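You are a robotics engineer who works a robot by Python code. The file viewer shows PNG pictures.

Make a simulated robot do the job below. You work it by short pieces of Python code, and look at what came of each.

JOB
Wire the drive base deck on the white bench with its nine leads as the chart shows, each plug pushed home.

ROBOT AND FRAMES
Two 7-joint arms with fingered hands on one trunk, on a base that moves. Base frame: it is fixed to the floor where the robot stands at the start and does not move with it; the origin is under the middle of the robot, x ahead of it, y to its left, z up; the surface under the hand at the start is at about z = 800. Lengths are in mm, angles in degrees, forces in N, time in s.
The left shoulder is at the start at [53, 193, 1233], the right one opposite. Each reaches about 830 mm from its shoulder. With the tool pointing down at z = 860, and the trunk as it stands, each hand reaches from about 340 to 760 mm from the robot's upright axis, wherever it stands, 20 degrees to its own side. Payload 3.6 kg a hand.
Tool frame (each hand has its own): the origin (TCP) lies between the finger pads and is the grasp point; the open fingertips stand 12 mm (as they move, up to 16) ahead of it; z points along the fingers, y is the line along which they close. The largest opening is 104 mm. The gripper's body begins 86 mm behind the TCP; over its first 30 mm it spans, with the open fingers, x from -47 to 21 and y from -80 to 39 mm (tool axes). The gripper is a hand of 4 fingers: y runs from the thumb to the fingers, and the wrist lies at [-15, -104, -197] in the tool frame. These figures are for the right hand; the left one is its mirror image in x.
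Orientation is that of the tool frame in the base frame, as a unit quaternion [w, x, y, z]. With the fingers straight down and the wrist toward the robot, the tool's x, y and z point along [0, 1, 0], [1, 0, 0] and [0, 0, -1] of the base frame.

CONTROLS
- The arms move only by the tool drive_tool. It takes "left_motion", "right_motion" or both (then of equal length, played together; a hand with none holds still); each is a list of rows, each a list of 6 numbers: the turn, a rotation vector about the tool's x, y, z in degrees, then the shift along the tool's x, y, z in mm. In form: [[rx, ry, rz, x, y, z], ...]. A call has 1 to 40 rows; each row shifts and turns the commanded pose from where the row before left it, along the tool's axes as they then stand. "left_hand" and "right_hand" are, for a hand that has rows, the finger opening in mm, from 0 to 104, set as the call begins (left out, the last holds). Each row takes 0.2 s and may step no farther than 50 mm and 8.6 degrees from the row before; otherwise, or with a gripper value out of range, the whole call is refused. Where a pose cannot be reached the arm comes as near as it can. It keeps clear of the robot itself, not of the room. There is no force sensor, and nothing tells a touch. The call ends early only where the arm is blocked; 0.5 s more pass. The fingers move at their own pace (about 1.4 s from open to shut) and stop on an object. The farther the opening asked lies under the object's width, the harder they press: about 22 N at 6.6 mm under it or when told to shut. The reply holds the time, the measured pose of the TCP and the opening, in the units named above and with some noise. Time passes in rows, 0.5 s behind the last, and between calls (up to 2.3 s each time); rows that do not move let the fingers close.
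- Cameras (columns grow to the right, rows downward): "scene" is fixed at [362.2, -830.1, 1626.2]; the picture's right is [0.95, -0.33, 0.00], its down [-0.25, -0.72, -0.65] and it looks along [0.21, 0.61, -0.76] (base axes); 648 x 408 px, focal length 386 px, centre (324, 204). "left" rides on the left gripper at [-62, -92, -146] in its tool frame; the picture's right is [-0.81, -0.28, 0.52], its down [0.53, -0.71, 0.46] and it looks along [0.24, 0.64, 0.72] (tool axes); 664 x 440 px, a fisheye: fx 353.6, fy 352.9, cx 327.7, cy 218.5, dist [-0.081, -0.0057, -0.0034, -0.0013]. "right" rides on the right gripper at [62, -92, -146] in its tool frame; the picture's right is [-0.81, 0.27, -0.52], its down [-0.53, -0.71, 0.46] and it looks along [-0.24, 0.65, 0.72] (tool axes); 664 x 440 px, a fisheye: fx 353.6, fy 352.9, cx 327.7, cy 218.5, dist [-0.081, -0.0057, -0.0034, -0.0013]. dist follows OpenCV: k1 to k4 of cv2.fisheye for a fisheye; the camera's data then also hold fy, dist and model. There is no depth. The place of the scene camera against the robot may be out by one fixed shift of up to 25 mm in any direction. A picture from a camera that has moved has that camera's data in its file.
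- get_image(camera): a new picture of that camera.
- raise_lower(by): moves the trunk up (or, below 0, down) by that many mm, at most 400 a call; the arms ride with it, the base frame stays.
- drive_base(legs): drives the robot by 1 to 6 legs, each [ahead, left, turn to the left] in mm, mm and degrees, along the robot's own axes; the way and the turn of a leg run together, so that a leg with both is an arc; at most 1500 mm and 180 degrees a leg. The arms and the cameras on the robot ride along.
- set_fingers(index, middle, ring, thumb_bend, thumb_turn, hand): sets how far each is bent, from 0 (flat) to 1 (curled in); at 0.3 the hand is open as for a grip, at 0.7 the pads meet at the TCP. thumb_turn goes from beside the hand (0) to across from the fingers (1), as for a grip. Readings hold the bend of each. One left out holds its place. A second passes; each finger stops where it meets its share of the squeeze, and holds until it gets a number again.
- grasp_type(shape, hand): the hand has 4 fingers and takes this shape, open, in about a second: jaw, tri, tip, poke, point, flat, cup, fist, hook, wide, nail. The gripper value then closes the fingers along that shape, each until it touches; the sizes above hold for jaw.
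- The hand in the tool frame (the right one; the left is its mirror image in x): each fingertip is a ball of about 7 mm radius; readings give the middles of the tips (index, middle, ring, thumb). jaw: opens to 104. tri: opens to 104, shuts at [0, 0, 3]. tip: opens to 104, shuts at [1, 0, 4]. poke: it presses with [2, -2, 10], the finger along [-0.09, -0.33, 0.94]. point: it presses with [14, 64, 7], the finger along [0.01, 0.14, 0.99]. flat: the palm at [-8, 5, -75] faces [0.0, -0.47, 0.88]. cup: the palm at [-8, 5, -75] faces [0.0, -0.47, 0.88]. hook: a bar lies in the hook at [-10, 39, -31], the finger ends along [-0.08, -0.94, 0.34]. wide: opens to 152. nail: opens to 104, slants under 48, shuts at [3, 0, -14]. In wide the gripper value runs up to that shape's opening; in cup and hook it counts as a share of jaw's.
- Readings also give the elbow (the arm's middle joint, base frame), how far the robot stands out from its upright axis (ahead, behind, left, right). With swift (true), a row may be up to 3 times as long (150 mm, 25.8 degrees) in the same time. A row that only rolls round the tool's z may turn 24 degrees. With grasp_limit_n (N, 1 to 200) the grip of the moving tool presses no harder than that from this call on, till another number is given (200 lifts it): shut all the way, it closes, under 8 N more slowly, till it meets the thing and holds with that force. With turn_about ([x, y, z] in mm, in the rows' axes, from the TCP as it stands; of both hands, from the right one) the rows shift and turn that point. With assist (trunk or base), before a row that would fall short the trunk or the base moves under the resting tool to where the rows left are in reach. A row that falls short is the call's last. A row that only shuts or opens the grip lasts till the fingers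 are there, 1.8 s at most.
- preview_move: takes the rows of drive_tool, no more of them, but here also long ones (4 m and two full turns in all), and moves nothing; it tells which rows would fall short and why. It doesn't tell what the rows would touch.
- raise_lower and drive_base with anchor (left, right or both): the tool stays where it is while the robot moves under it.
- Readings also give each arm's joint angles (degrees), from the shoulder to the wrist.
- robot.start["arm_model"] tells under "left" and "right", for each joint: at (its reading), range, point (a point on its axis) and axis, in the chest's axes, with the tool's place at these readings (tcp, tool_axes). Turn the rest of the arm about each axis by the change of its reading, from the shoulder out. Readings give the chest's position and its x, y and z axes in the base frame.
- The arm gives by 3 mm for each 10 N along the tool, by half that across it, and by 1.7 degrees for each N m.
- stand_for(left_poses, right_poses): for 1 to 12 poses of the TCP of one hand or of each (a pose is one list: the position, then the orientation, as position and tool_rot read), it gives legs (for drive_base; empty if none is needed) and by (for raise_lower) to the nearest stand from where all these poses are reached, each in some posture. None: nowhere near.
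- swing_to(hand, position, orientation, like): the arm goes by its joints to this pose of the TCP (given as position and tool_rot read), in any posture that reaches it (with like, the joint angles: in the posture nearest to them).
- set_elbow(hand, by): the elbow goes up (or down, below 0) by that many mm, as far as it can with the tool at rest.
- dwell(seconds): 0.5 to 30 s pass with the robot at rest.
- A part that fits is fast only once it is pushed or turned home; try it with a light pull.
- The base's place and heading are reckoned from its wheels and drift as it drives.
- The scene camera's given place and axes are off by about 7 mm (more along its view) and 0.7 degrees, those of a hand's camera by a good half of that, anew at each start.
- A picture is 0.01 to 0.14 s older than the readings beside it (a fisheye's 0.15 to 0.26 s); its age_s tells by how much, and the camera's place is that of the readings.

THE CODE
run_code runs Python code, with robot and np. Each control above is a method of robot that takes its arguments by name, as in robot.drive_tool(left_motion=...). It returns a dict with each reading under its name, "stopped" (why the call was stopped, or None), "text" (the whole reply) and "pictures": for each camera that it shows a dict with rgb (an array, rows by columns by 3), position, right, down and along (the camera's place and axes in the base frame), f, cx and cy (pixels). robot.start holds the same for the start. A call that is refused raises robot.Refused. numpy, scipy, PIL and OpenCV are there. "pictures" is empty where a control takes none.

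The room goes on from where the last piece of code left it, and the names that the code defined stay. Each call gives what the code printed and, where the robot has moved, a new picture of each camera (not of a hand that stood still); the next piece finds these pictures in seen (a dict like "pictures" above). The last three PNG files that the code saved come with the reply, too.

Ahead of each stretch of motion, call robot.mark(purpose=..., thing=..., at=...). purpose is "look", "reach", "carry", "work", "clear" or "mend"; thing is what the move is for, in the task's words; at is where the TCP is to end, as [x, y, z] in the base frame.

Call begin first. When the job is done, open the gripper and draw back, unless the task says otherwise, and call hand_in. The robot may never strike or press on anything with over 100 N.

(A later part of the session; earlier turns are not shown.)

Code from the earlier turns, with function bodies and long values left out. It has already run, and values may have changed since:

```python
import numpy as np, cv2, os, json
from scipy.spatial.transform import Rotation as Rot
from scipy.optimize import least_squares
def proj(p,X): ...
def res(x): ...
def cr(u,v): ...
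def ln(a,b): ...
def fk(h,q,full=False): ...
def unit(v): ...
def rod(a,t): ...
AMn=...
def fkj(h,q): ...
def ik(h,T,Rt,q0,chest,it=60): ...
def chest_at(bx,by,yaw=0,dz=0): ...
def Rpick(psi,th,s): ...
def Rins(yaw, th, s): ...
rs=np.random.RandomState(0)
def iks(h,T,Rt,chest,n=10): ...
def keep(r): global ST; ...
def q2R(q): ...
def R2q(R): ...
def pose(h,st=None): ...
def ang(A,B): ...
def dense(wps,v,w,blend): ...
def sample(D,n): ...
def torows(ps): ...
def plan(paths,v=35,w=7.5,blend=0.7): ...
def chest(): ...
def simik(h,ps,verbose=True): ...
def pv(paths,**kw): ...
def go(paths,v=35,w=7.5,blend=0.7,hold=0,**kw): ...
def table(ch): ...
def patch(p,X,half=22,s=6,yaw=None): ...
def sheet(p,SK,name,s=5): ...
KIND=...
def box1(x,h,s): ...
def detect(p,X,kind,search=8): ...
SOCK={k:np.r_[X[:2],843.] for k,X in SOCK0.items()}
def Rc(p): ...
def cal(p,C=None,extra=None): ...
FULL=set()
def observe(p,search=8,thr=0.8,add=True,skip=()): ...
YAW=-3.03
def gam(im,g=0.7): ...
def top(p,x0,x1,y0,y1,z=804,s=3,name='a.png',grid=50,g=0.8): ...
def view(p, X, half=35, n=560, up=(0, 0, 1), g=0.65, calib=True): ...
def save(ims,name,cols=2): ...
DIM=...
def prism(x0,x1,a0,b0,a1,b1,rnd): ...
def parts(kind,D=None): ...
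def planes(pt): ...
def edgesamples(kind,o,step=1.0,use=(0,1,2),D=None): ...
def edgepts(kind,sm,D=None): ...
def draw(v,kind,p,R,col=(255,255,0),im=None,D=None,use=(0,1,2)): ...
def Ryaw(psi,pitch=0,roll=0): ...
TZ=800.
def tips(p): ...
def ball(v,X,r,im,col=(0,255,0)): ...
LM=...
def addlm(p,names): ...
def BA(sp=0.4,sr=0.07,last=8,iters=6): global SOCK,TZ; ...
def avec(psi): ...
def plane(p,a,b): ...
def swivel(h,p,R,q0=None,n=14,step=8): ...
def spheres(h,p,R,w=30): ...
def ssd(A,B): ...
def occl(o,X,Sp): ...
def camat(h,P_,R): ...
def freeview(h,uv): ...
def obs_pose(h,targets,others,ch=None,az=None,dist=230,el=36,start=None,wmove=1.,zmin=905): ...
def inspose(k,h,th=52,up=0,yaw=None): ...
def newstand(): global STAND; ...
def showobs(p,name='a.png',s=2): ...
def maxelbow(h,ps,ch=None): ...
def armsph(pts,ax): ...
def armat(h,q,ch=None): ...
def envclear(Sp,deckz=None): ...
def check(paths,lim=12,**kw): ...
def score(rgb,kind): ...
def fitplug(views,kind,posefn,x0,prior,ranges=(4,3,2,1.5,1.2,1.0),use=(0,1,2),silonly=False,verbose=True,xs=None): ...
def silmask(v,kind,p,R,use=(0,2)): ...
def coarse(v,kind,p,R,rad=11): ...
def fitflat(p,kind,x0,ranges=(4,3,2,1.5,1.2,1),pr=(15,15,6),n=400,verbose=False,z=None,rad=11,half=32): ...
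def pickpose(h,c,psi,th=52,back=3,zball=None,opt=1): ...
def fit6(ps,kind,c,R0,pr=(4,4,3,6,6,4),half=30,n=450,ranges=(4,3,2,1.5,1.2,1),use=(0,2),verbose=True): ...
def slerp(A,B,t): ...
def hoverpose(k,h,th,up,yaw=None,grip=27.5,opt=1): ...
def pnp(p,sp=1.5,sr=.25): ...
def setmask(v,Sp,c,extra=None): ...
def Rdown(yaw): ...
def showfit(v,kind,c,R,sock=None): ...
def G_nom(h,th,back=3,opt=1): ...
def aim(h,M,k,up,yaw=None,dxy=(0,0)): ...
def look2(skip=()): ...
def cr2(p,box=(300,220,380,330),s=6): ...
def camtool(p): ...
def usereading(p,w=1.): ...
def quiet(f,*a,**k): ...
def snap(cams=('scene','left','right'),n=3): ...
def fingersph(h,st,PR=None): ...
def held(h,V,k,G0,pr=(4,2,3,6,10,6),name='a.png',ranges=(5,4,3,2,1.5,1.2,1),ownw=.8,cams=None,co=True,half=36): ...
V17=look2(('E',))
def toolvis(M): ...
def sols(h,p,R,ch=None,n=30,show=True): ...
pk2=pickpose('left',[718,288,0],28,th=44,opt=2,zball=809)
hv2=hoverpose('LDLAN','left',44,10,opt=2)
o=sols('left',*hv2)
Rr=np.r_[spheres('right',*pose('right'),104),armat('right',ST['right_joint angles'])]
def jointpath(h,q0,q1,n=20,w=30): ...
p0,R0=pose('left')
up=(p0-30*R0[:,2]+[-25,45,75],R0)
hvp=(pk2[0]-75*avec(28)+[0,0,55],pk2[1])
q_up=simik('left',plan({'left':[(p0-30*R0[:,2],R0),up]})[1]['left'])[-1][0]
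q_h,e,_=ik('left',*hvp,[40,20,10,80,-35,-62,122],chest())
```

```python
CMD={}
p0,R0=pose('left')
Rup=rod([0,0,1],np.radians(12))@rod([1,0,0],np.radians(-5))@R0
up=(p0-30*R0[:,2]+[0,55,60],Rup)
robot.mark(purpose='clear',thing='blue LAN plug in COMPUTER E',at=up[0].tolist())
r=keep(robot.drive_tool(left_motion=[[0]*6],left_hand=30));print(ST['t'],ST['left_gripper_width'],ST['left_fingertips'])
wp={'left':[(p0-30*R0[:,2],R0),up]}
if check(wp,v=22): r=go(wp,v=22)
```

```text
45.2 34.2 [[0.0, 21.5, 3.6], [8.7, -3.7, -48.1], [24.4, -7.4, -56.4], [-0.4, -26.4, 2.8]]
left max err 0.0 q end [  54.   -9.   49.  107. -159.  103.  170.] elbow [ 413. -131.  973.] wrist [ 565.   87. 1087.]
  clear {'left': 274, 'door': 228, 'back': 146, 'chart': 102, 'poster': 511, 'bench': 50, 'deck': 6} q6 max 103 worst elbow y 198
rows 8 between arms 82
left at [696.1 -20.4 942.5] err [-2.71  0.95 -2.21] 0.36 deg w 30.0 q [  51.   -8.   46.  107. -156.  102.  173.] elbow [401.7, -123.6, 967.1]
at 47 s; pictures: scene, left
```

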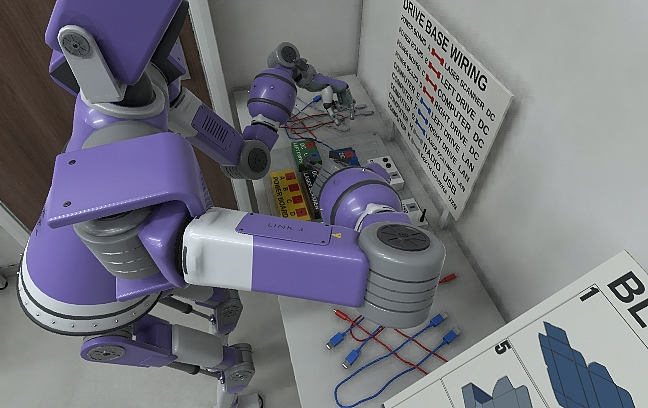

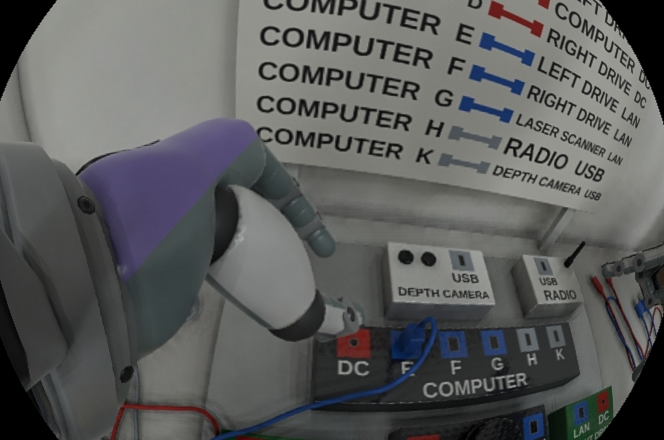

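```python
V18=snap(('left','right'),3);print(observe(V18['left'],5).keys())
print(quiet(BA,sp=.7,sr=.1,last=1))
x,im,_=fitflat(V18['right'],'LAN',[718,288,28],rad=14);print(x,LM['B3a'],TZ);save([im,view(V18['right'],SOCK['E']+[0,0,18],35,400)],'a.png')
hvp=(pk2[0]-75*avec(28)+[0,0,55],pk2[1])
q_h,e,_=ik('left',*hvp,[30,19,17,95,-30,-77,117],chest())
T=jointpath('left',ST['left_joint angles'],q_h)
```

```text
dict_keys(['F', 'G', 'H', 'K', 'RDLAN', 'RDDC', 'DEP', 'RAD'])
left [-0.04  0.17 -0.   -3.02  5.23 -3.31] sd [0.06 0.08 0.07 0.64 0.74 0.74]
right [ 0.17 -0.21  0.24  1.74  1.91  6.63] sd [0.06 0.07 0.07 0.89 0.86 0.79]
scene [ -0.22  -0.48   0.1   -9.18   6.94 -25.98] sd [0.09 0.1  0.1  2.13 2.27 2.29]
{0: array([-2.2 ,  4.02, -0.16]), 1: array([-1.61,  3.13, -0.13]), 2: array([0.22, 3.05, 0.  ]), 3: array([-0.15,  4.1 ,  0.12])} z 839.23 +-0.81  TZ 801.45 +-0.88 E [698.9  -96.09 839.23] [0.98 0.66]
17 left n=8+0 rms 0.06 0.00 [ 0.02  0.01  0.05  0.28 -0.12 -0.59]

[712.89 281.74  36.93] ['LAN', 722.2669290381774, 288.13587698865814, 29.6] 801.4466196536448
joint path clear {'left': 112, 'door': 152, 'back': 91, 'chart': 47, 'poster': 518, 'bench': 53, 'deck': 44} other 97
[[697.0, -21.0, 943.0], [764.0, 8.0, 1016.0], [787.0, 48.0, 1100.0], [775.0, 113.0, 1149.0], [751.0, 194.0, 1131.0], [722.0, 255.0, 1041.0], [672.0, 262.0, 910.0]]
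at 47 s; pictures: a.png
```

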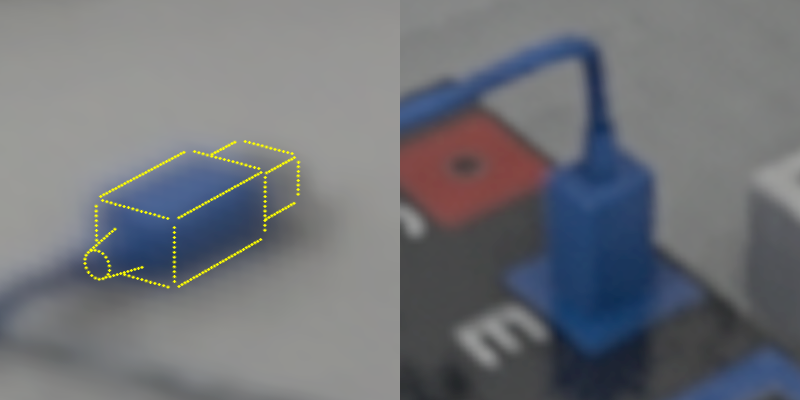

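```python
pk2=pickpose('left',[713,282,0],32,th=44,opt=2,zball=809)
hvp=(pk2[0]-75*avec(32)+[0,0,60],pk2[1])
q_h,e,_=ik('left',*hvp,[30,19,17,95,-30,-77,117],chest());print(q_h)
robot.mark(purpose='reach',thing='blue LAN lead, second plug',at=pk2[0].tolist())
try:
    r=keep(robot.swing_to(hand='left',position=hvp[0].tolist(),orientation=R2q(hvp[1]),like=q_h.tolist()));print(r['text'])
except robot.Refused as e: print('refused',e)
```

```text
[ 30.03  16.96  16.28  96.05 -34.15 -81.52 118.85]
t: 51.5
left_position: [645.4, 239.4, 870.9]
left_tool_rot: [0.361, -0.256, 0.891, 0.104]
left_gripper_width: 30.0
left_shape: tip
left_bend: [0.58, 0.93, 0.95, 0.59, 1.0]
left_fingertips: [[0.0, 21.5, 3.6], [8.7, -3.7, -48.1], [24.4, -7.4, -56.4], [0.6, -22.8, 3.0]]
left_joint angles: [30.8, 14.6, 18.3, 96.0, -36.1, -80.0, 117.0]
left_elbow: [305.7, -14.7, 937.6]
right_position: [646.7, -284.7, 930.1]
right_tool_rot: [-0.027, 0.575, 0.808, 0.129]
right_gripper_width: 104.1
right_shape: tip
right_bend: [0.3, 0.93, 0.95, 0.3, 0.97]
right_fingertips: [[0.2, 58.3, 1.8], [-9.6, -3.9, -46.4], [-24.7, -6.3, -54.6], [-0.4, -59.8, 2.6]]
right_joint angles: [-66.6, 146.5, 62.0, 121.3, 21.1, -52.6, 104.8]
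right_elbow: [504.9, -638.0, 1221.6]
trunk travel left (down, up): [-458.0, 79.0]
robot x, y, heading: [181.4, -296.4, -0.2]
stands out: [533.0, 260.0, 570.0, 415.0]
chest position: [214.5, -294.4, 1237.4]
chest axes: [[0.9259, -0.0047, -0.3778], [0.005, 1.0, 0.0], [0.3778, -0.0019, 0.9259]]
at 51 s; pictures: scene, left
```

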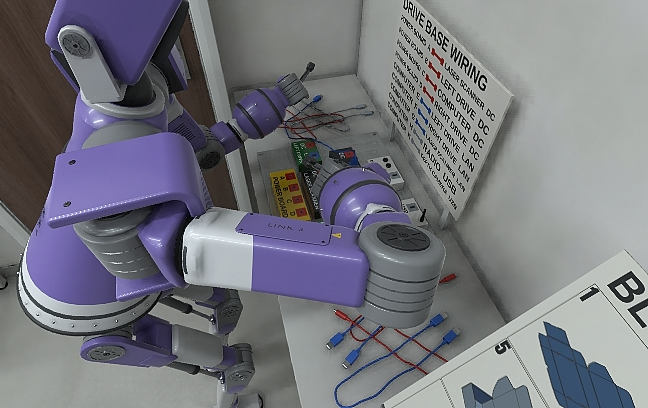

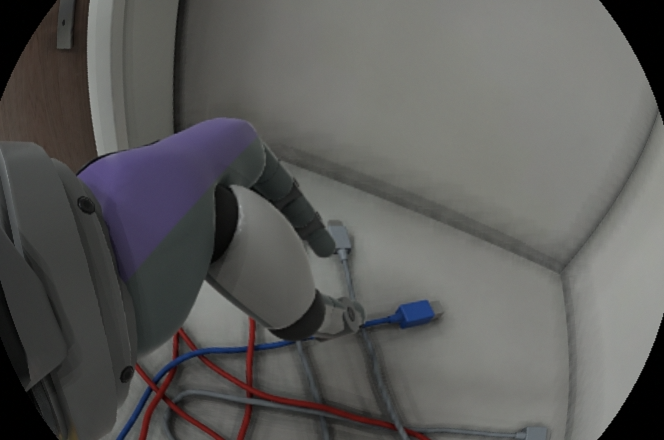

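```python
START={}
_pose=pose
def pose(h,st=None):
    if st is None and h in START: return START[h]
    return _pose(h,st)
def go(paths,v=35,w=7.5,blend=0.7,hold=0,**kw):
    m,ps=plan(paths,v,w,blend)
    for k in m: m[k]=m[k]+[[0]*6]*hold
    n=len(list(m.values())[0])
    for i in range(0,n,40):
        r=keep(robot.drive_tool(**{k:x[i:i+40] for k,x in m.items()},**kw))
        if r.get('stopped'): START.clear();break
    for h in ps:
        if not r.get('stopped'): START[h]=ps[h][-1]
        p,R=_pose(h);print(h,'at',p,'err',p-ps[h][-1][0],'%.2f deg'%ang(R,ps[h][-1][1]),'w',ST[h+'_gripper_width'],'q',np.round(ST[h+'_joint angles']),'elbow',ST[h+'_elbow'],'t',ST['t'])
    return r
V19=snap(('left',),4);p=V19['left'];print(hvp[0],camtool(p)[0],_pose('left')[0])
x,im,c=fitflat(p,'LAN',[713,282,32],verbose=True)
c,Rp,vs,ims=fit6([p],'LAN',c,Ryaw(x[2]),pr=(5,5,1.0,5,5,2),use=(0,1,2));print(c,Rot.from_matrix(Rp).as_euler('ZYX',degrees=True))
save([cv2.resize(im,(450,450))]+ims,'a.png')
top(p,520,900,80,400,804,2.6,'b.png')
```

```text
[644.79 239.38 871.52] [644.6  239.01 871.25] [645.4 239.4 870.9]
x [713.95 277.02  31.02] 
sd [0.06 0.05 0.23] inl [144] med res 0.35
x [ 0.44  1.   -1.31  0.13  0.1   0.44] 
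sd [0.24 0.47 0.64 0.27 0.53 0.47] inl [176] med res 0.35
[714.39 278.01 805.93] [31.15  0.1   0.44]
at 51 s; pictures: a.png, b.png
```

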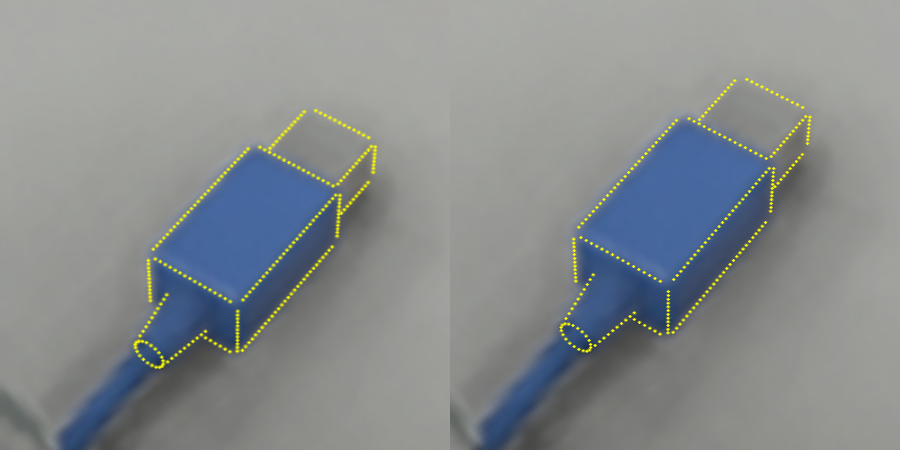

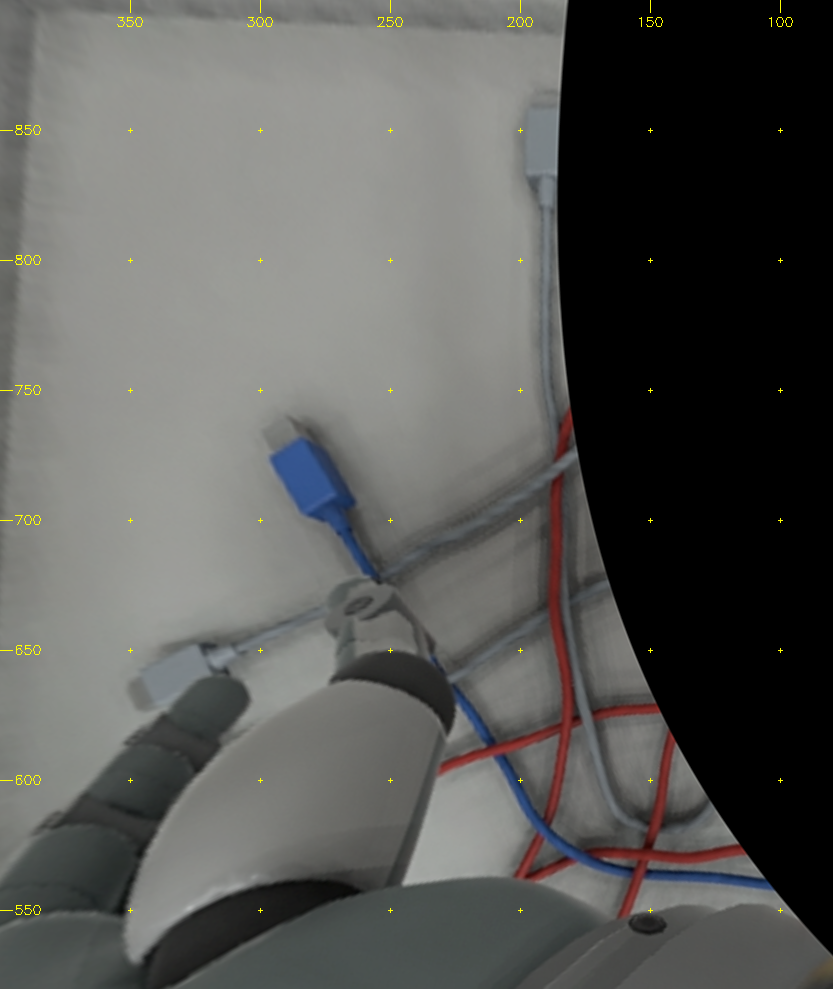

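```python
START['left']=camtool(V19['left'])
pk2=pickpose('left',[714.1,277.4,0],31.1,th=43,opt=2,zball=809.2,back=2.5)
wp={'left':[(pk2[0]+[0,0,22],pk2[1]),pk2]}
if check(wp,v=[18,9]):
    r=go(wp,v=[18,9],hold=2)
    Va=snap(('left',),3)
    x,im,c=fitflat(Va['left'],'LAN',[714.1,277.4,31.1],rad=0,n=600)
    v=view(Va['left'],[714.1,277.4,807],32,600)
    P_,R=camtool(Va['left']);print(x,[Ryaw(x[2]).T@(P_+R@np.array(f)-c) for f in ST['left_fingertips'][::3]])
    for f in ST['left_fingertips'][::3]: ball(v,P_+R@np.array(f),7,im)
    save([im],'a.png',1)
```

```text
left max err 0.3 q end [ 44.  18.  15.  65. -39. -66. 126.] elbow [371.   4. 969.] wrist [639. 110. 946.]
  clear {'left': 104, 'door': 161, 'back': 172, 'chart': 165, 'poster': 623, 'bench': -2, 'deck': 27} q6 max 80 worst elbow y 179
rows 10 between arms 218
left at [711.1 274.8 812.5] err [ 1.18 -0.08  0.74] 0.47 deg w 30.0 q [ 44.  18.  16.  65. -39. -65. 125.] elbow [370.7, 1.9, 966.2] t 53.9
[716.   280.35  31.71] [array([-5.36, 19.71,  1.7 ]), array([ -6.95, -24.57,   1.91])]
at 54 s; pictures: scene, left, a.png
```

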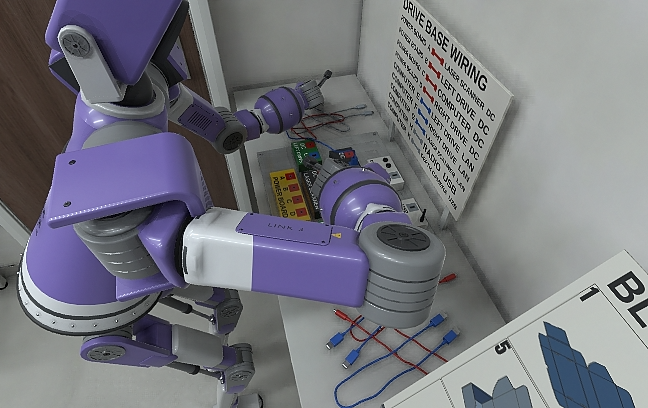

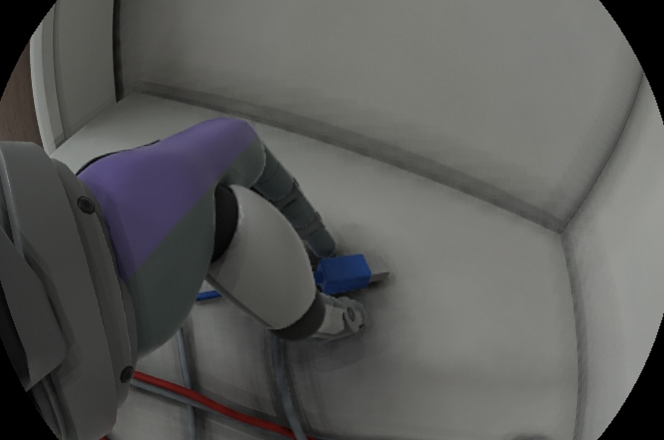

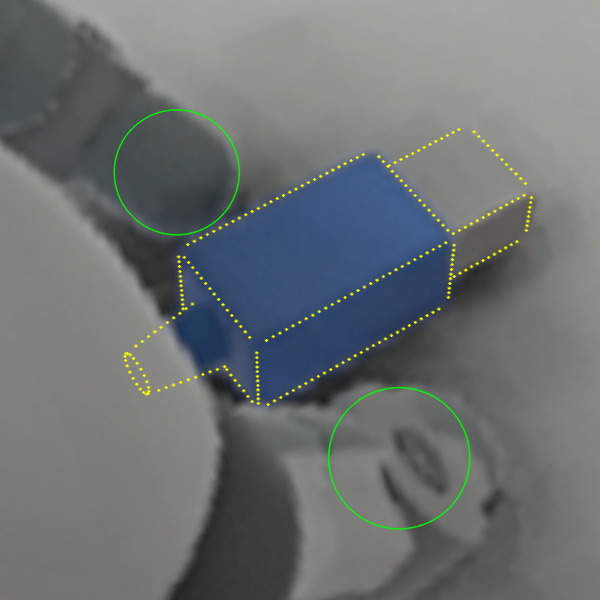

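```python
r=keep(robot.drive_tool(left_motion=[[0]*6],left_hand=0));print(ST['left_gripper_width'],ST['left_fingertips'])
```

```text
10.7 [[-0.9, 13.5, 3.7], [9.3, -4.2, -52.3], [24.2, -7.2, -60.3], [0.8, -11.1, 2.4]]
at 55 s; pictures: scene, left
```

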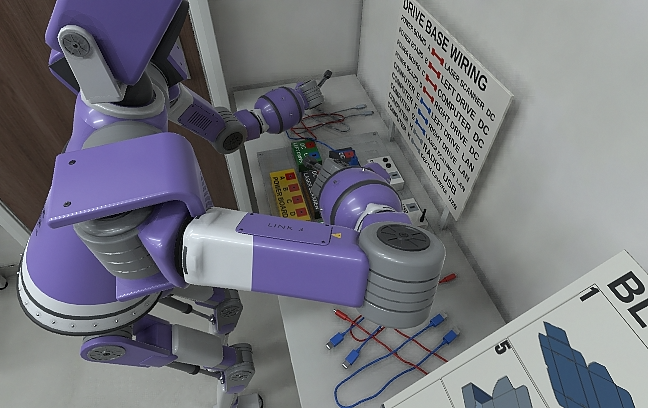

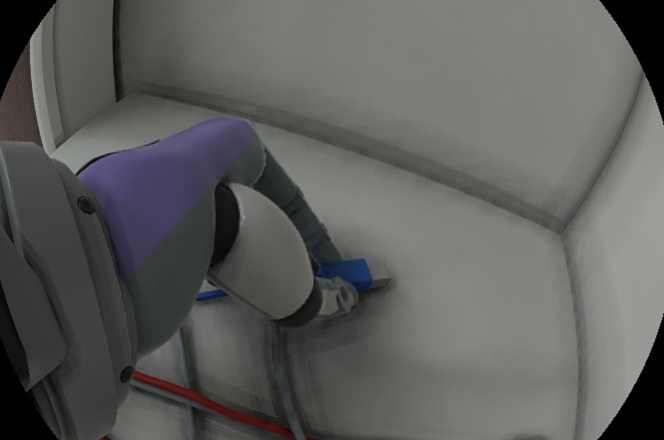

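```python
V20=snap(('left',),4)
def ownfit(p,kind,G0,pr=(4,.5,3,4,8,6),ranges=(7,5,4,3,2,1.5,1.2,1),name='a.png',use=(0,1,2)):
    h=p['cam'];P_,R=camtool(p);c0=P_+R@G0[0];R0=R@G0[1];v=view(p,c0+R0[:,0]*5,30,640,up=-R[:,1]);setmask(v,fingersph(h,p['st'],(P_,R)),c0);v['use']=use
    pf=lambda x,i:(c0+R0@x[:3],R0@Ryaw(*x[3:]),None)
    x=fitplug([v],kind,pf,np.zeros(6),pr,ranges=ranges);c,Rp,_=pf(x,0);G=(R.T@(c-P_),R.T@Rp)
    save([showfit(v,kind,c,Rp)],name,1);print('G',G[0],'axis',G[1][:,0],'y',G[1][:,1]);return G
G0=G_nom('left',43,6,opt=2);G0[0][1]=.1
G=ownfit(V20['left'],'LAN',G0)
G_=ownfit(V20['left'],'LAN',G,pr=(4,4,3,4,8,6),name='b.png',ranges=(2,1.5,1,1))
```

```text
x [-0.52 -1.38 -1.58 -1.99  0.52  0.49] 
sd [0.22 0.29 0.43 0.61 0.82 0.69] inl [95] med res 0.39
G [-2.93 -1.28  7.9 ] axis [-0.72 -0.03  0.69] y [-0.03  1.    0.02]
x [-0.73 -1.11  1.44  0.24 -0.96  0.44] 
sd [0.22 0.33 0.46 0.62 0.78 0.73] inl [94] med res 0.33
G [-3.36 -2.38  6.33] axis [-0.74 -0.03  0.68] y [-0.03  1.    0.01]
at 55 s; pictures: a.png, b.png
```

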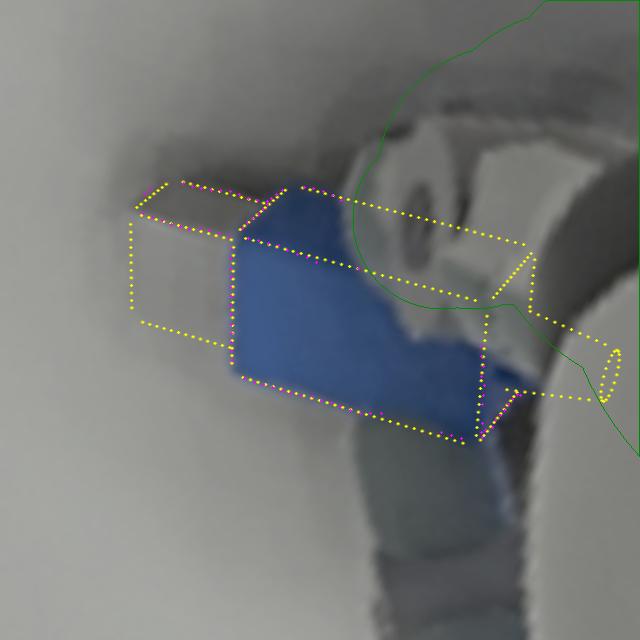

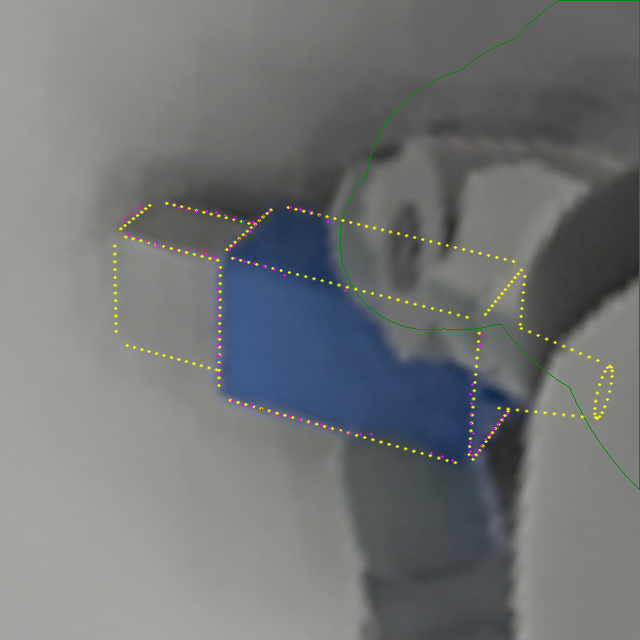

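```python
G=(np.array([-2.5,-.7,8.8]),G[1])
def gpose(k,G,up,yaw=None):
    kind=KIND[k];Rp=Rdown(YAW if yaw is None else yaw);R=Rp@G[1].T;c=SOCK[k]+[0,0,up+DIM[kind]['L']/2+DIM[kind]['l']];return c-R@G[0],R
print(G[1][:,1])
p0,R0=pose('left');hv=gpose('LDLAN',G,75)
Sp=np.r_[spheres('left',*hv,12)];rc=cal(V18['right']);print('right cam sees tip',occl(rc['position'],SOCK['LDLAN']+[0,0,80],Sp),occl(rc['position'],SOCK['LDLAN']+[0,0,95],Sp),proj(rc,SOCK['LDLAN']+[0,0,85]))
lc=camat('left',*hv);print({k:proj(lc,X).round().tolist() for k,X in SOCK.items() if freeview('left',proj(lc,X))>-60})
wp={'left':[(p0+[-2,-5,40],R0),([670,190,905],slerp(R0,hv[1],.3)),([615,50,945],slerp(R0,hv[1],.85)),hv]}
ok=check(wp,v=24)
```

```text
[-0.03  1.    0.02]
right cam sees tip 13.91520417551871 4.46513028741883 [47.53 96.67]
{'A': [603.0, 321.0], 'B': [656.0, 264.0], 'LSDC': [533.0, 178.0], 'LSLAN': [603.0, 16.0], 'LDDC': [449.0, 305.0], 'LDLAN': [479.0, 267.0], 'CDC': [430.0, 150.0], 'E': [449.0, 104.0], 'F': [469.0, 53.0], 'G': [486.0, 2.0], 'DEP': [418.0, -8.0]}
left max err 0.0 q end [  37.   33.  -37.  133.  -23. -110.   11.] elbow [328.  54. 975.] wrist [ 488. -158. 1090.]
  clear {'left': 110, 'door': 101, 'back': 172, 'chart': 148, 'poster': 526, 'bench': 2, 'deck': 28} q6 max 110 worst elbow y 176
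rows 23 between arms 61
at 55 s; pictures: scene
```

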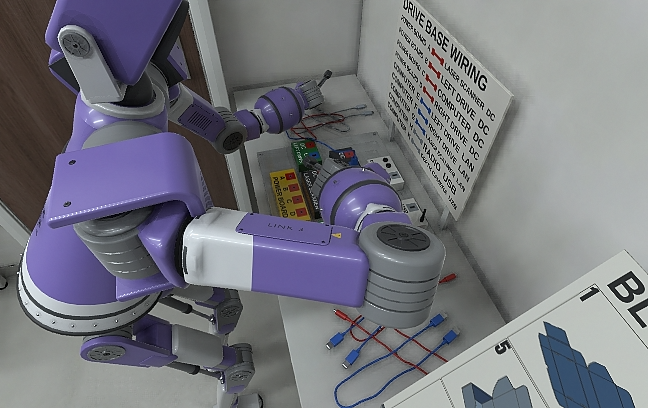

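```python
hv=gpose('LDLAN',G,64)
wp={'left':[(p0+[-2,-5,40],R0),([670,190,900],slerp(R0,hv[1],.3)),([615,50,932],slerp(R0,hv[1],.85)),hv]}
robot.mark(purpose='carry',thing='blue LAN plug to LEFT DRIVE LAN',at=gpose('LDLAN',G,3)[0].tolist())
if check(wp,v=24): r=go(wp,v=24,hold=1);print(ST['left_fingertips'])
```

```text
left max err 0.0 q end [  36.   33.  -37.  131.  -24. -108.   11.] elbow [321.  53. 972.] wrist [ 488. -158. 1079.]
  clear {'left': 110, 'door': 103, 'back': 172, 'chart': 148, 'poster': 526, 'bench': 2, 'deck': 28} q6 max 108 worst elbow y 174
rows 23 between arms 60
left at [603.4 -30.2 935. ] err [ 0.22 -0.35 -0.62] 0.20 deg w 10.8 q [  36.   34.  -37.  131.  -23. -108.   12.] elbow [320.6, 56.7, 972.7] t 60.4
[[-0.9, 13.5, 3.7], [8.5, -3.2, -59.0], [25.3, -5.4, -65.7], [-0.2, -13.3, 3.1]]
at 61 s; pictures: scene, left
```

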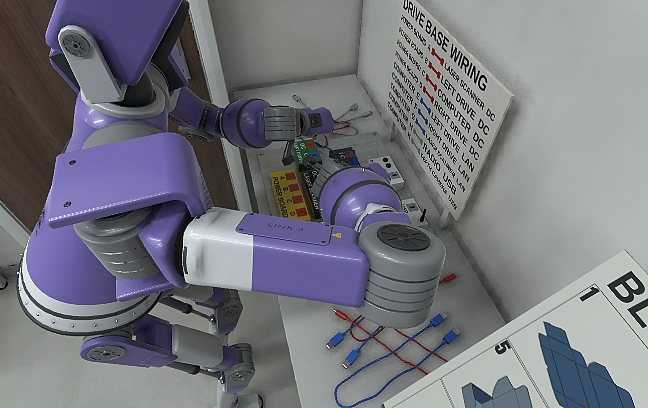

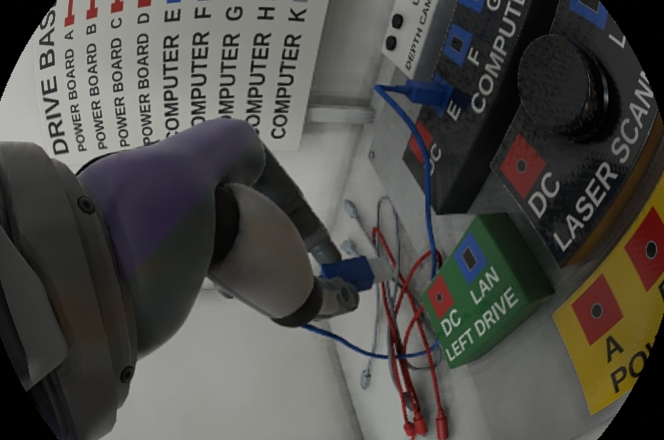

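```python
V21=look2();M=held('left',V21,'LDLAN',G,pr=(3,2,3,4,6,4),co=False,ownw=1)
showobs(V21['left'],'b.png');showobs(V21['right'],'c.png')
```

```text
right 12 pnp [-0.01  0.01 -0.02  0.05  1.1   0.32] rms 0.13
left 5 pnp [-0.08  0.14  0.06  0.39  1.7   1.17] rms 0.05
x [ 1.   -0.48  1.38  2.34 -9.58  3.46] 
sd [0.1  0.11 0.17 0.31 0.66 0.76] inl [74, 126] med res 0.49
tip-socket [-0.43 -3.94 63.29] lean x,y deg [ 1.57 -9.62] yaw -3.4 | G [-4.16 -1.23  8.48] axis [-0.83  0.    0.56] vis-kin [-0.72  1.87  0.55]
at 61 s; pictures: a.png, b.png, c.png
```

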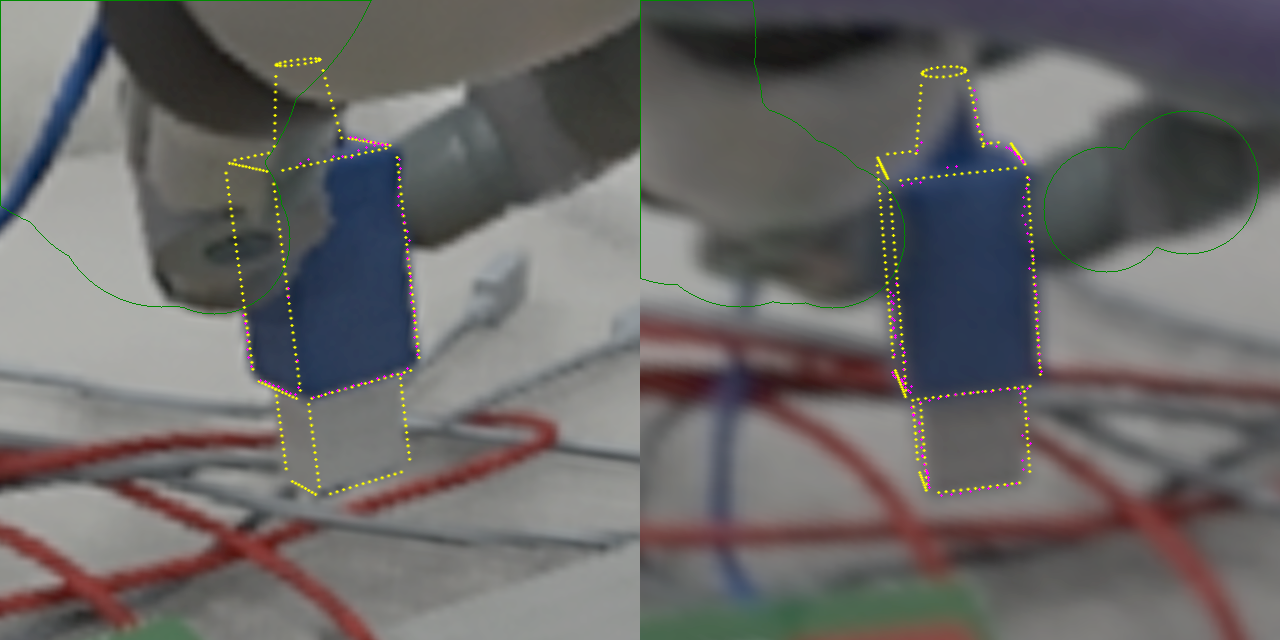

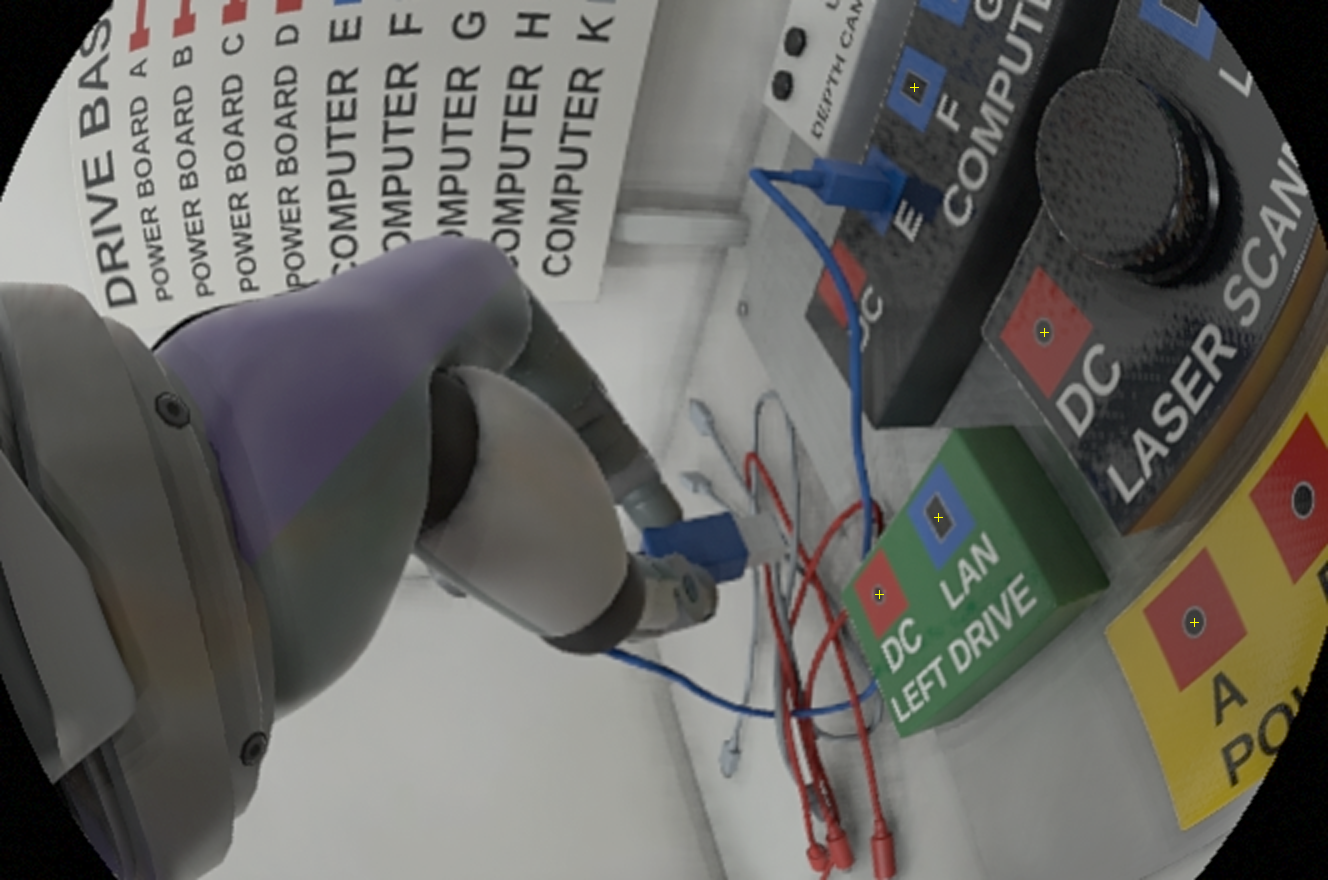

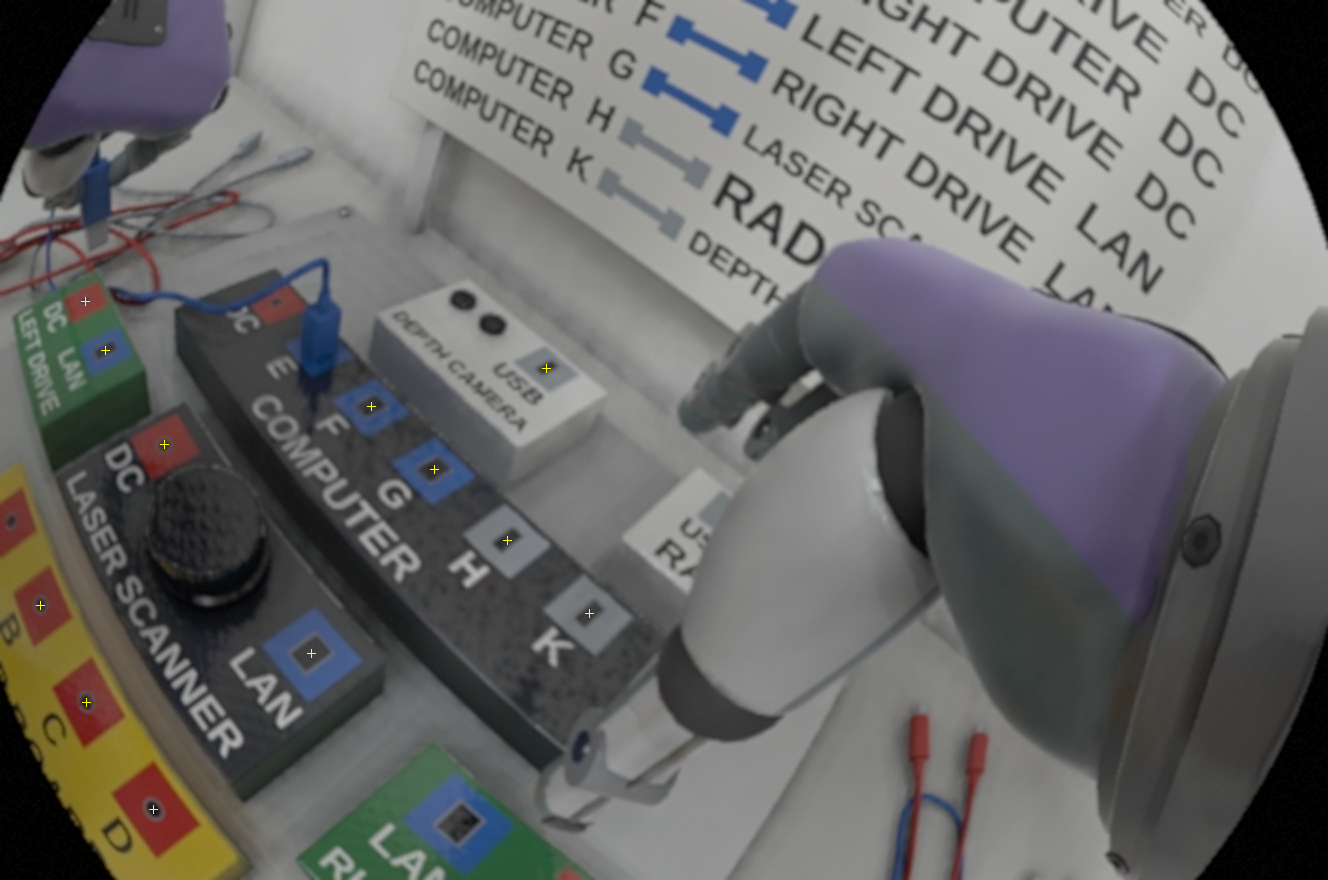

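```python
def aim(h,M,k,up,yaw=None,dxy=(0,0),gain=1.):
    # START[h] must be the tool pose seen from the deck in the same pictures
    kind=KIND[k];Rv=M['R']@M['G'][1].T;Pv=M['c']-Rv@M['G'][0];START[h]=(Pv,Rv)
    if kind=='DC':
        a=M['R'][:,0];ax=np.cross(a,[0,0,-1.]);dR=Rot.from_rotvec(unit(ax)*np.arcsin(np.linalg.norm(ax))).as_matrix()
    else:
        Rd=Rdown(YAW if yaw is None else yaw)
        if Rd[:,1]@M['R'][:,1]<0: Rd=Rdown(YAW+180)
        dR=Rd@M['R'].T
    dR=slerp(np.eye(3),dR,gain)
    return SOCK[k]+[dxy[0],dxy[1],up]+dR@(Pv-M['tip']),dR@Rv
tgt=aim('left',M,'LDLAN',5);print(tgt[0]-pose('left')[0],ang(tgt[1],pose('left')[1]))
wp={'left':[tgt]}
if check(wp,v=14,w=3): r=go(wp,v=14,w=3,hold=1);print(ST['left_fingertips'])
```

```text
[  1.63  -1.54 -58.64] 10.43059191821862
left max err 0.0 q end [  36.   30.  -46.  117.  -35. -107.   16.] elbow [321.  34. 961.] wrist [ 503. -187. 1000.]
  clear {'left': 277, 'door': 137, 'back': 241, 'chart': 197, 'poster': 496, 'bench': 64, 'deck': 21} q6 max 109 worst elbow y 124
rows 7 between arms 47
left at [605.7 -31.4 876.3] err [ 1.39 -1.53 -0.61] 0.51 deg w 10.5 q [  32.   26.  -41.  117.  -39. -103.   11.] elbow [303.0, 14.9, 948.5] t 63.2
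[[0.1, 13.9, 3.7], [8.5, -3.2, -59.0], [25.3, -5.4, -65.7], [0.7, -12.1, 2.9]]
at 63 s; pictures: scene, left
```

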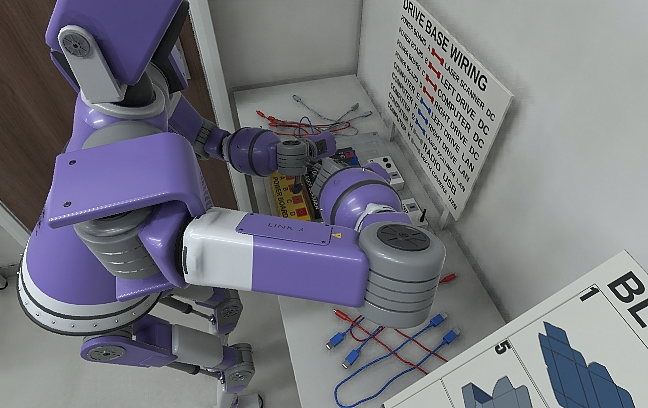

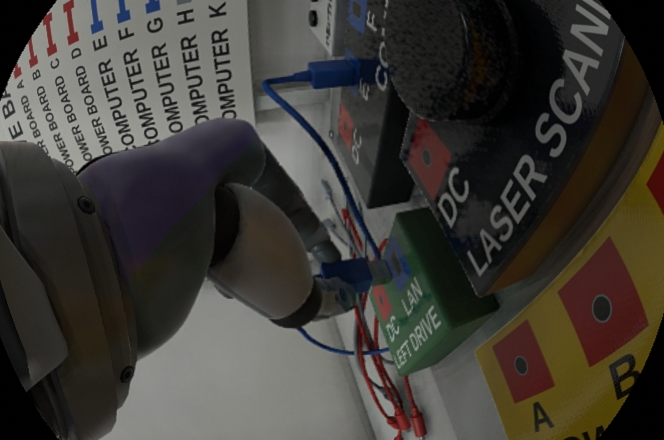

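```python
V22=look2(('LDLAN',));M1=M;M=held('left',V22,'LDLAN',M1['G'],pr=(1,.4,1,3,4,3),co=False,ownw=1,cams=('left',),ranges=(3,2,1.5,1.2,1,1))
showobs(V22['left'],'b.png');save([view(cal(V22['right'],extra=V21['right']['pnp']),SOCK['LDLAN']+[0,0,18],40,600,calib=False)],'c.png',1)
```

```text
left 2 pnp [ 0.02  0.03  0.07 -0.94  1.71  0.31] rms 0.00
x [-0.66 -0.19 -0.05 -2.04  2.85 -1.06] 
sd [0.13 0.22 0.4  0.56 0.69 1.2 ] inl [74] med res 0.32
tip-socket [-1.57  1.56  6.21] lean x,y deg [-1.51  2.88] yaw 0.8 | G [-3.58 -1.42  8.16] axis [-0.8  -0.03  0.6 ] vis-kin [-2.19  1.81  1.13]
at 65 s; pictures: a.png, b.png, c.png
```

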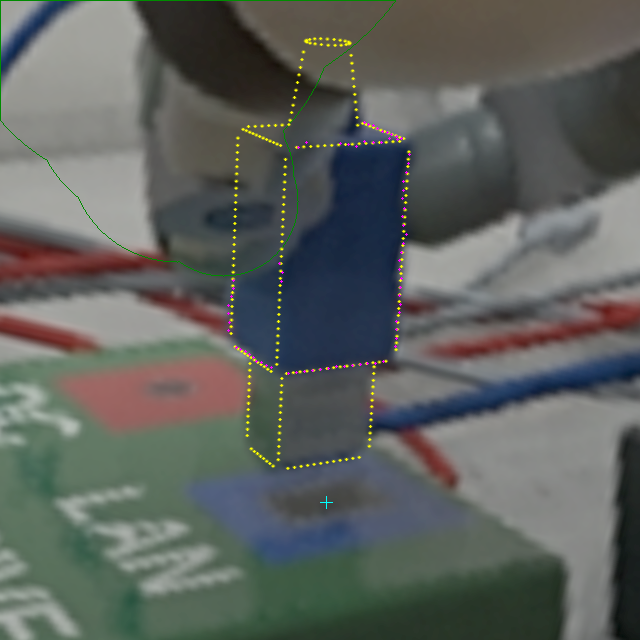

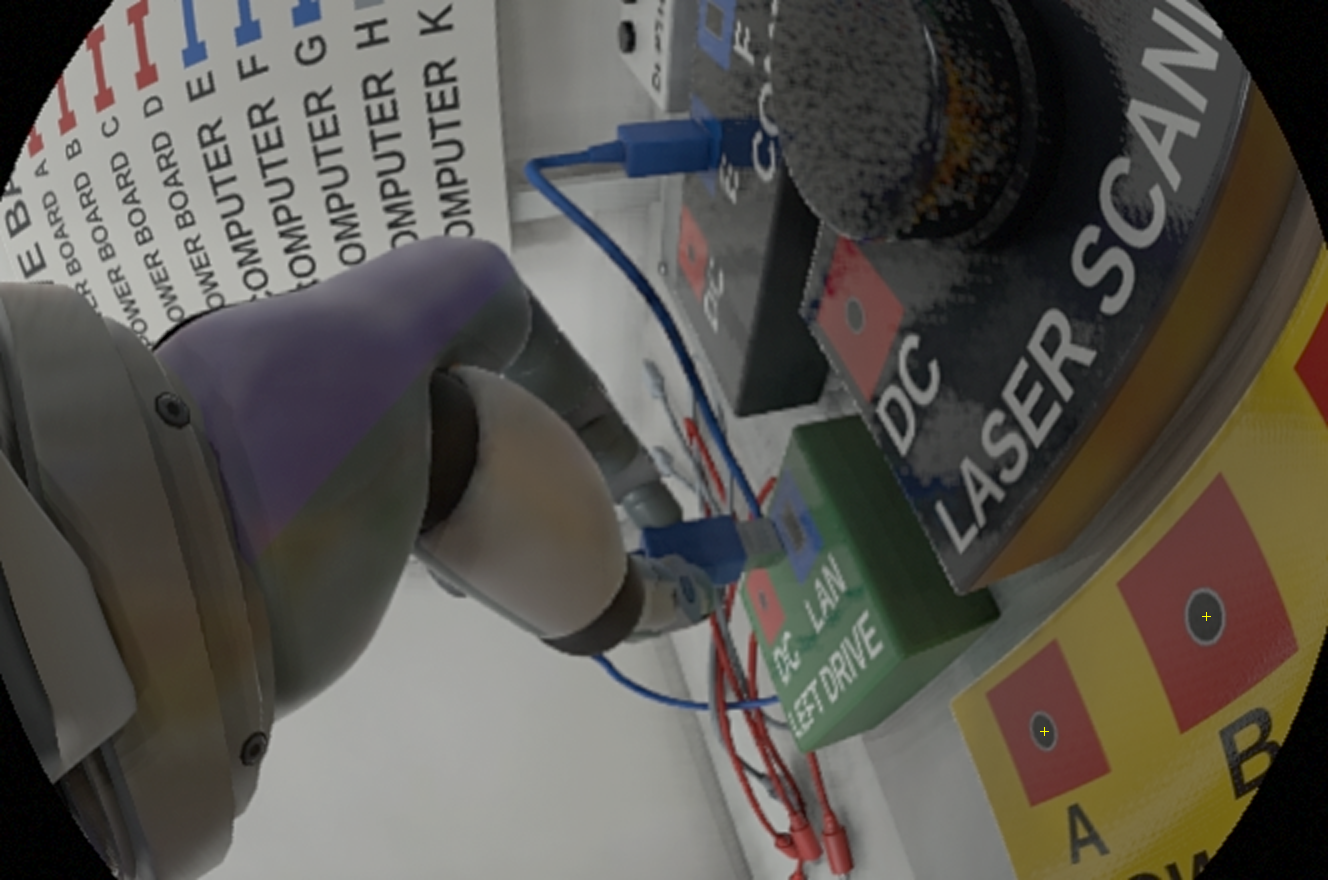

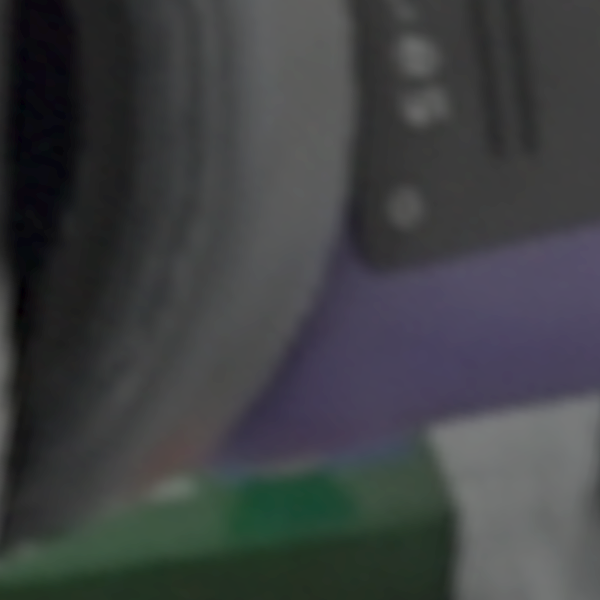

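```python
p=V22['left'];q=cal(p,extra=p['pnp'])
for k in('LSDC','LDDC','LDLAN','CDC','F'):
    d=detect(q,SOCK[k],KIND[k],3);print(k,d,proj(q,SOCK[k]))
def hole(p,k,q=None,rad=2.2):
    # centre of the dark mouth, in the picture
    q=q or cal(p,extra=p.get('pnp'));im,W=patch(q,SOCK[k],11,5);f=im.astype(float);c=f[...,0] if KIND[k]=='DC' else f[...,2] if KIND[k]=='LAN' else f.mean(2)
    g=(np.arange(110)+.5)/5-11;hx,hy={'DC':(2.8,2.8),'LAN':(6.4,4.4),'USB':(6.4,2.6)}[KIND[k]]
    def f_(x):
        B=np.c_[np.ones(110*110),np.repeat(g,110),np.tile(g,110),np.outer(box1(g-x[0],hx,x[2]),box1(g-x[1],hy,x[3])).ravel()];return c.ravel()-B@np.linalg.lstsq(B,c.ravel(),rcond=None)[0]
    o=least_squares(f_,[0,0,.8,.8],bounds=([-4,-4,.2,.2],[4,4,3,3]));ex=avec(YAW);return proj(q,SOCK[k]-o.x[0]*ex-o.x[1]*np.cross([0,0,1],ex))
for k in('LSDC','LDDC','LDLAN','CDC','F','A','B'): u=hole(p,k);print(k,u,p['obs'].get(k));p['obs'].setdefault(k,u)
M=held('left',V22,'LDLAN',M1['G'],pr=(1,.4,1,3,4,3),co=False,ownw=1,cams=('left',),ranges=(3,2,1.5,1.2,1,1))
q=cal(p,extra=p['pnp']);print({k:(proj(q,SOCK[k])-u).round(2).tolist() for k,u in p['obs'].items()})
for k in('LSDC','LDDC','LDLAN','CDC'): V21['left']['obs'].setdefault(k,hole(V21['left'],k))
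del V21['right']['obs']['LSDC']
M1=held('left',V21,'LDLAN',M1['G'],pr=(3,2,3,4,6,4),co=False,ownw=1,name='b.png',ranges=(2,1.5,1,1))
```

```text
LSDC (array([427.54, 158.4 ]), np.float64(0.6229652394269842), array([-0.42,  0.6 ,  0.  ])) [427.37 156.67]
LDDC (array([381.68, 301.55]), np.float64(0.5551995113759914), array([-0.9 ,  1.24,  0.  ])) [381.52 299.6 ]
LDLAN (array([396.62, 263.78]), np.float64(0.46417296105121086), array([-0.22,  0.34,  0.  ])) [396.58 263.13]
CDC (array([345.23, 125.99]), np.float64(0.6110656103752081), array([0.83, 0.58, 0.  ])) [345.66 125.94]
F (array([356.8 ,  17.99]), np.float64(0.4447086882931486), array([-0.38,  6.03,  0.  ])) [357.19   8.81]
LSDC [426.89 157.37] None
LDDC [381.09 300.31] None
LDLAN [396.27 264.03] None
CDC [345.26 126.6 ] None
F [358.09  15.84] None
A [521.21 365.22] [521.78 365.16]
B [602.   308.27] [602.96 307.69]
left 7 pnp [-0.23  0.09 -0.03 -1.    1.74  0.95] rms 1.66
x [-0.67 -0.22 -0.02 -2.08  3.06 -1.1 ] 
sd [0.13 0.22 0.4  0.58 0.7  1.17] inl [74] med res 0.36
tip-socket [-1.48  1.19  6.06] lean x,y deg [-1.6   2.85] yaw 0.7 | G [-3.59 -1.45  8.13] axis [-0.8  -0.03  0.6 ] vis-kin [-2.03  1.51  0.99]
{'A': [-0.0, 0.14], 'B': [-0.05, -0.09], 'LSDC': [0.59, 0.12], 'LDDC': [-0.07, 0.0], 'LDLAN': [-0.01, -0.19], 'CDC': [0.17, 0.17], 'F': [-0.61, -6.13]}
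right 11 pnp [ 0.    0.01 -0.02  0.08  1.06  0.31] rms 0.09
left 6 pnp [-0.06  0.02  0.01 -0.    1.74  0.9 ] rms 1.02
x [ 0.08  0.17 -0.31  0.05 -0.27  0.07] 
sd [0.07 0.09 0.19 0.29 0.65 0.75] inl [74, 126] med res 0.47
tip-socket [-0.3  -3.81 63.2 ] lean x,y deg [ 1.69 -9.87] yaw -3.5 | G [-4.06 -1.04  8.77] axis [-0.83  0.01  0.55] vis-kin [-0.87  1.83  0.56]
at 65 s; pictures: a.png, b.png
```

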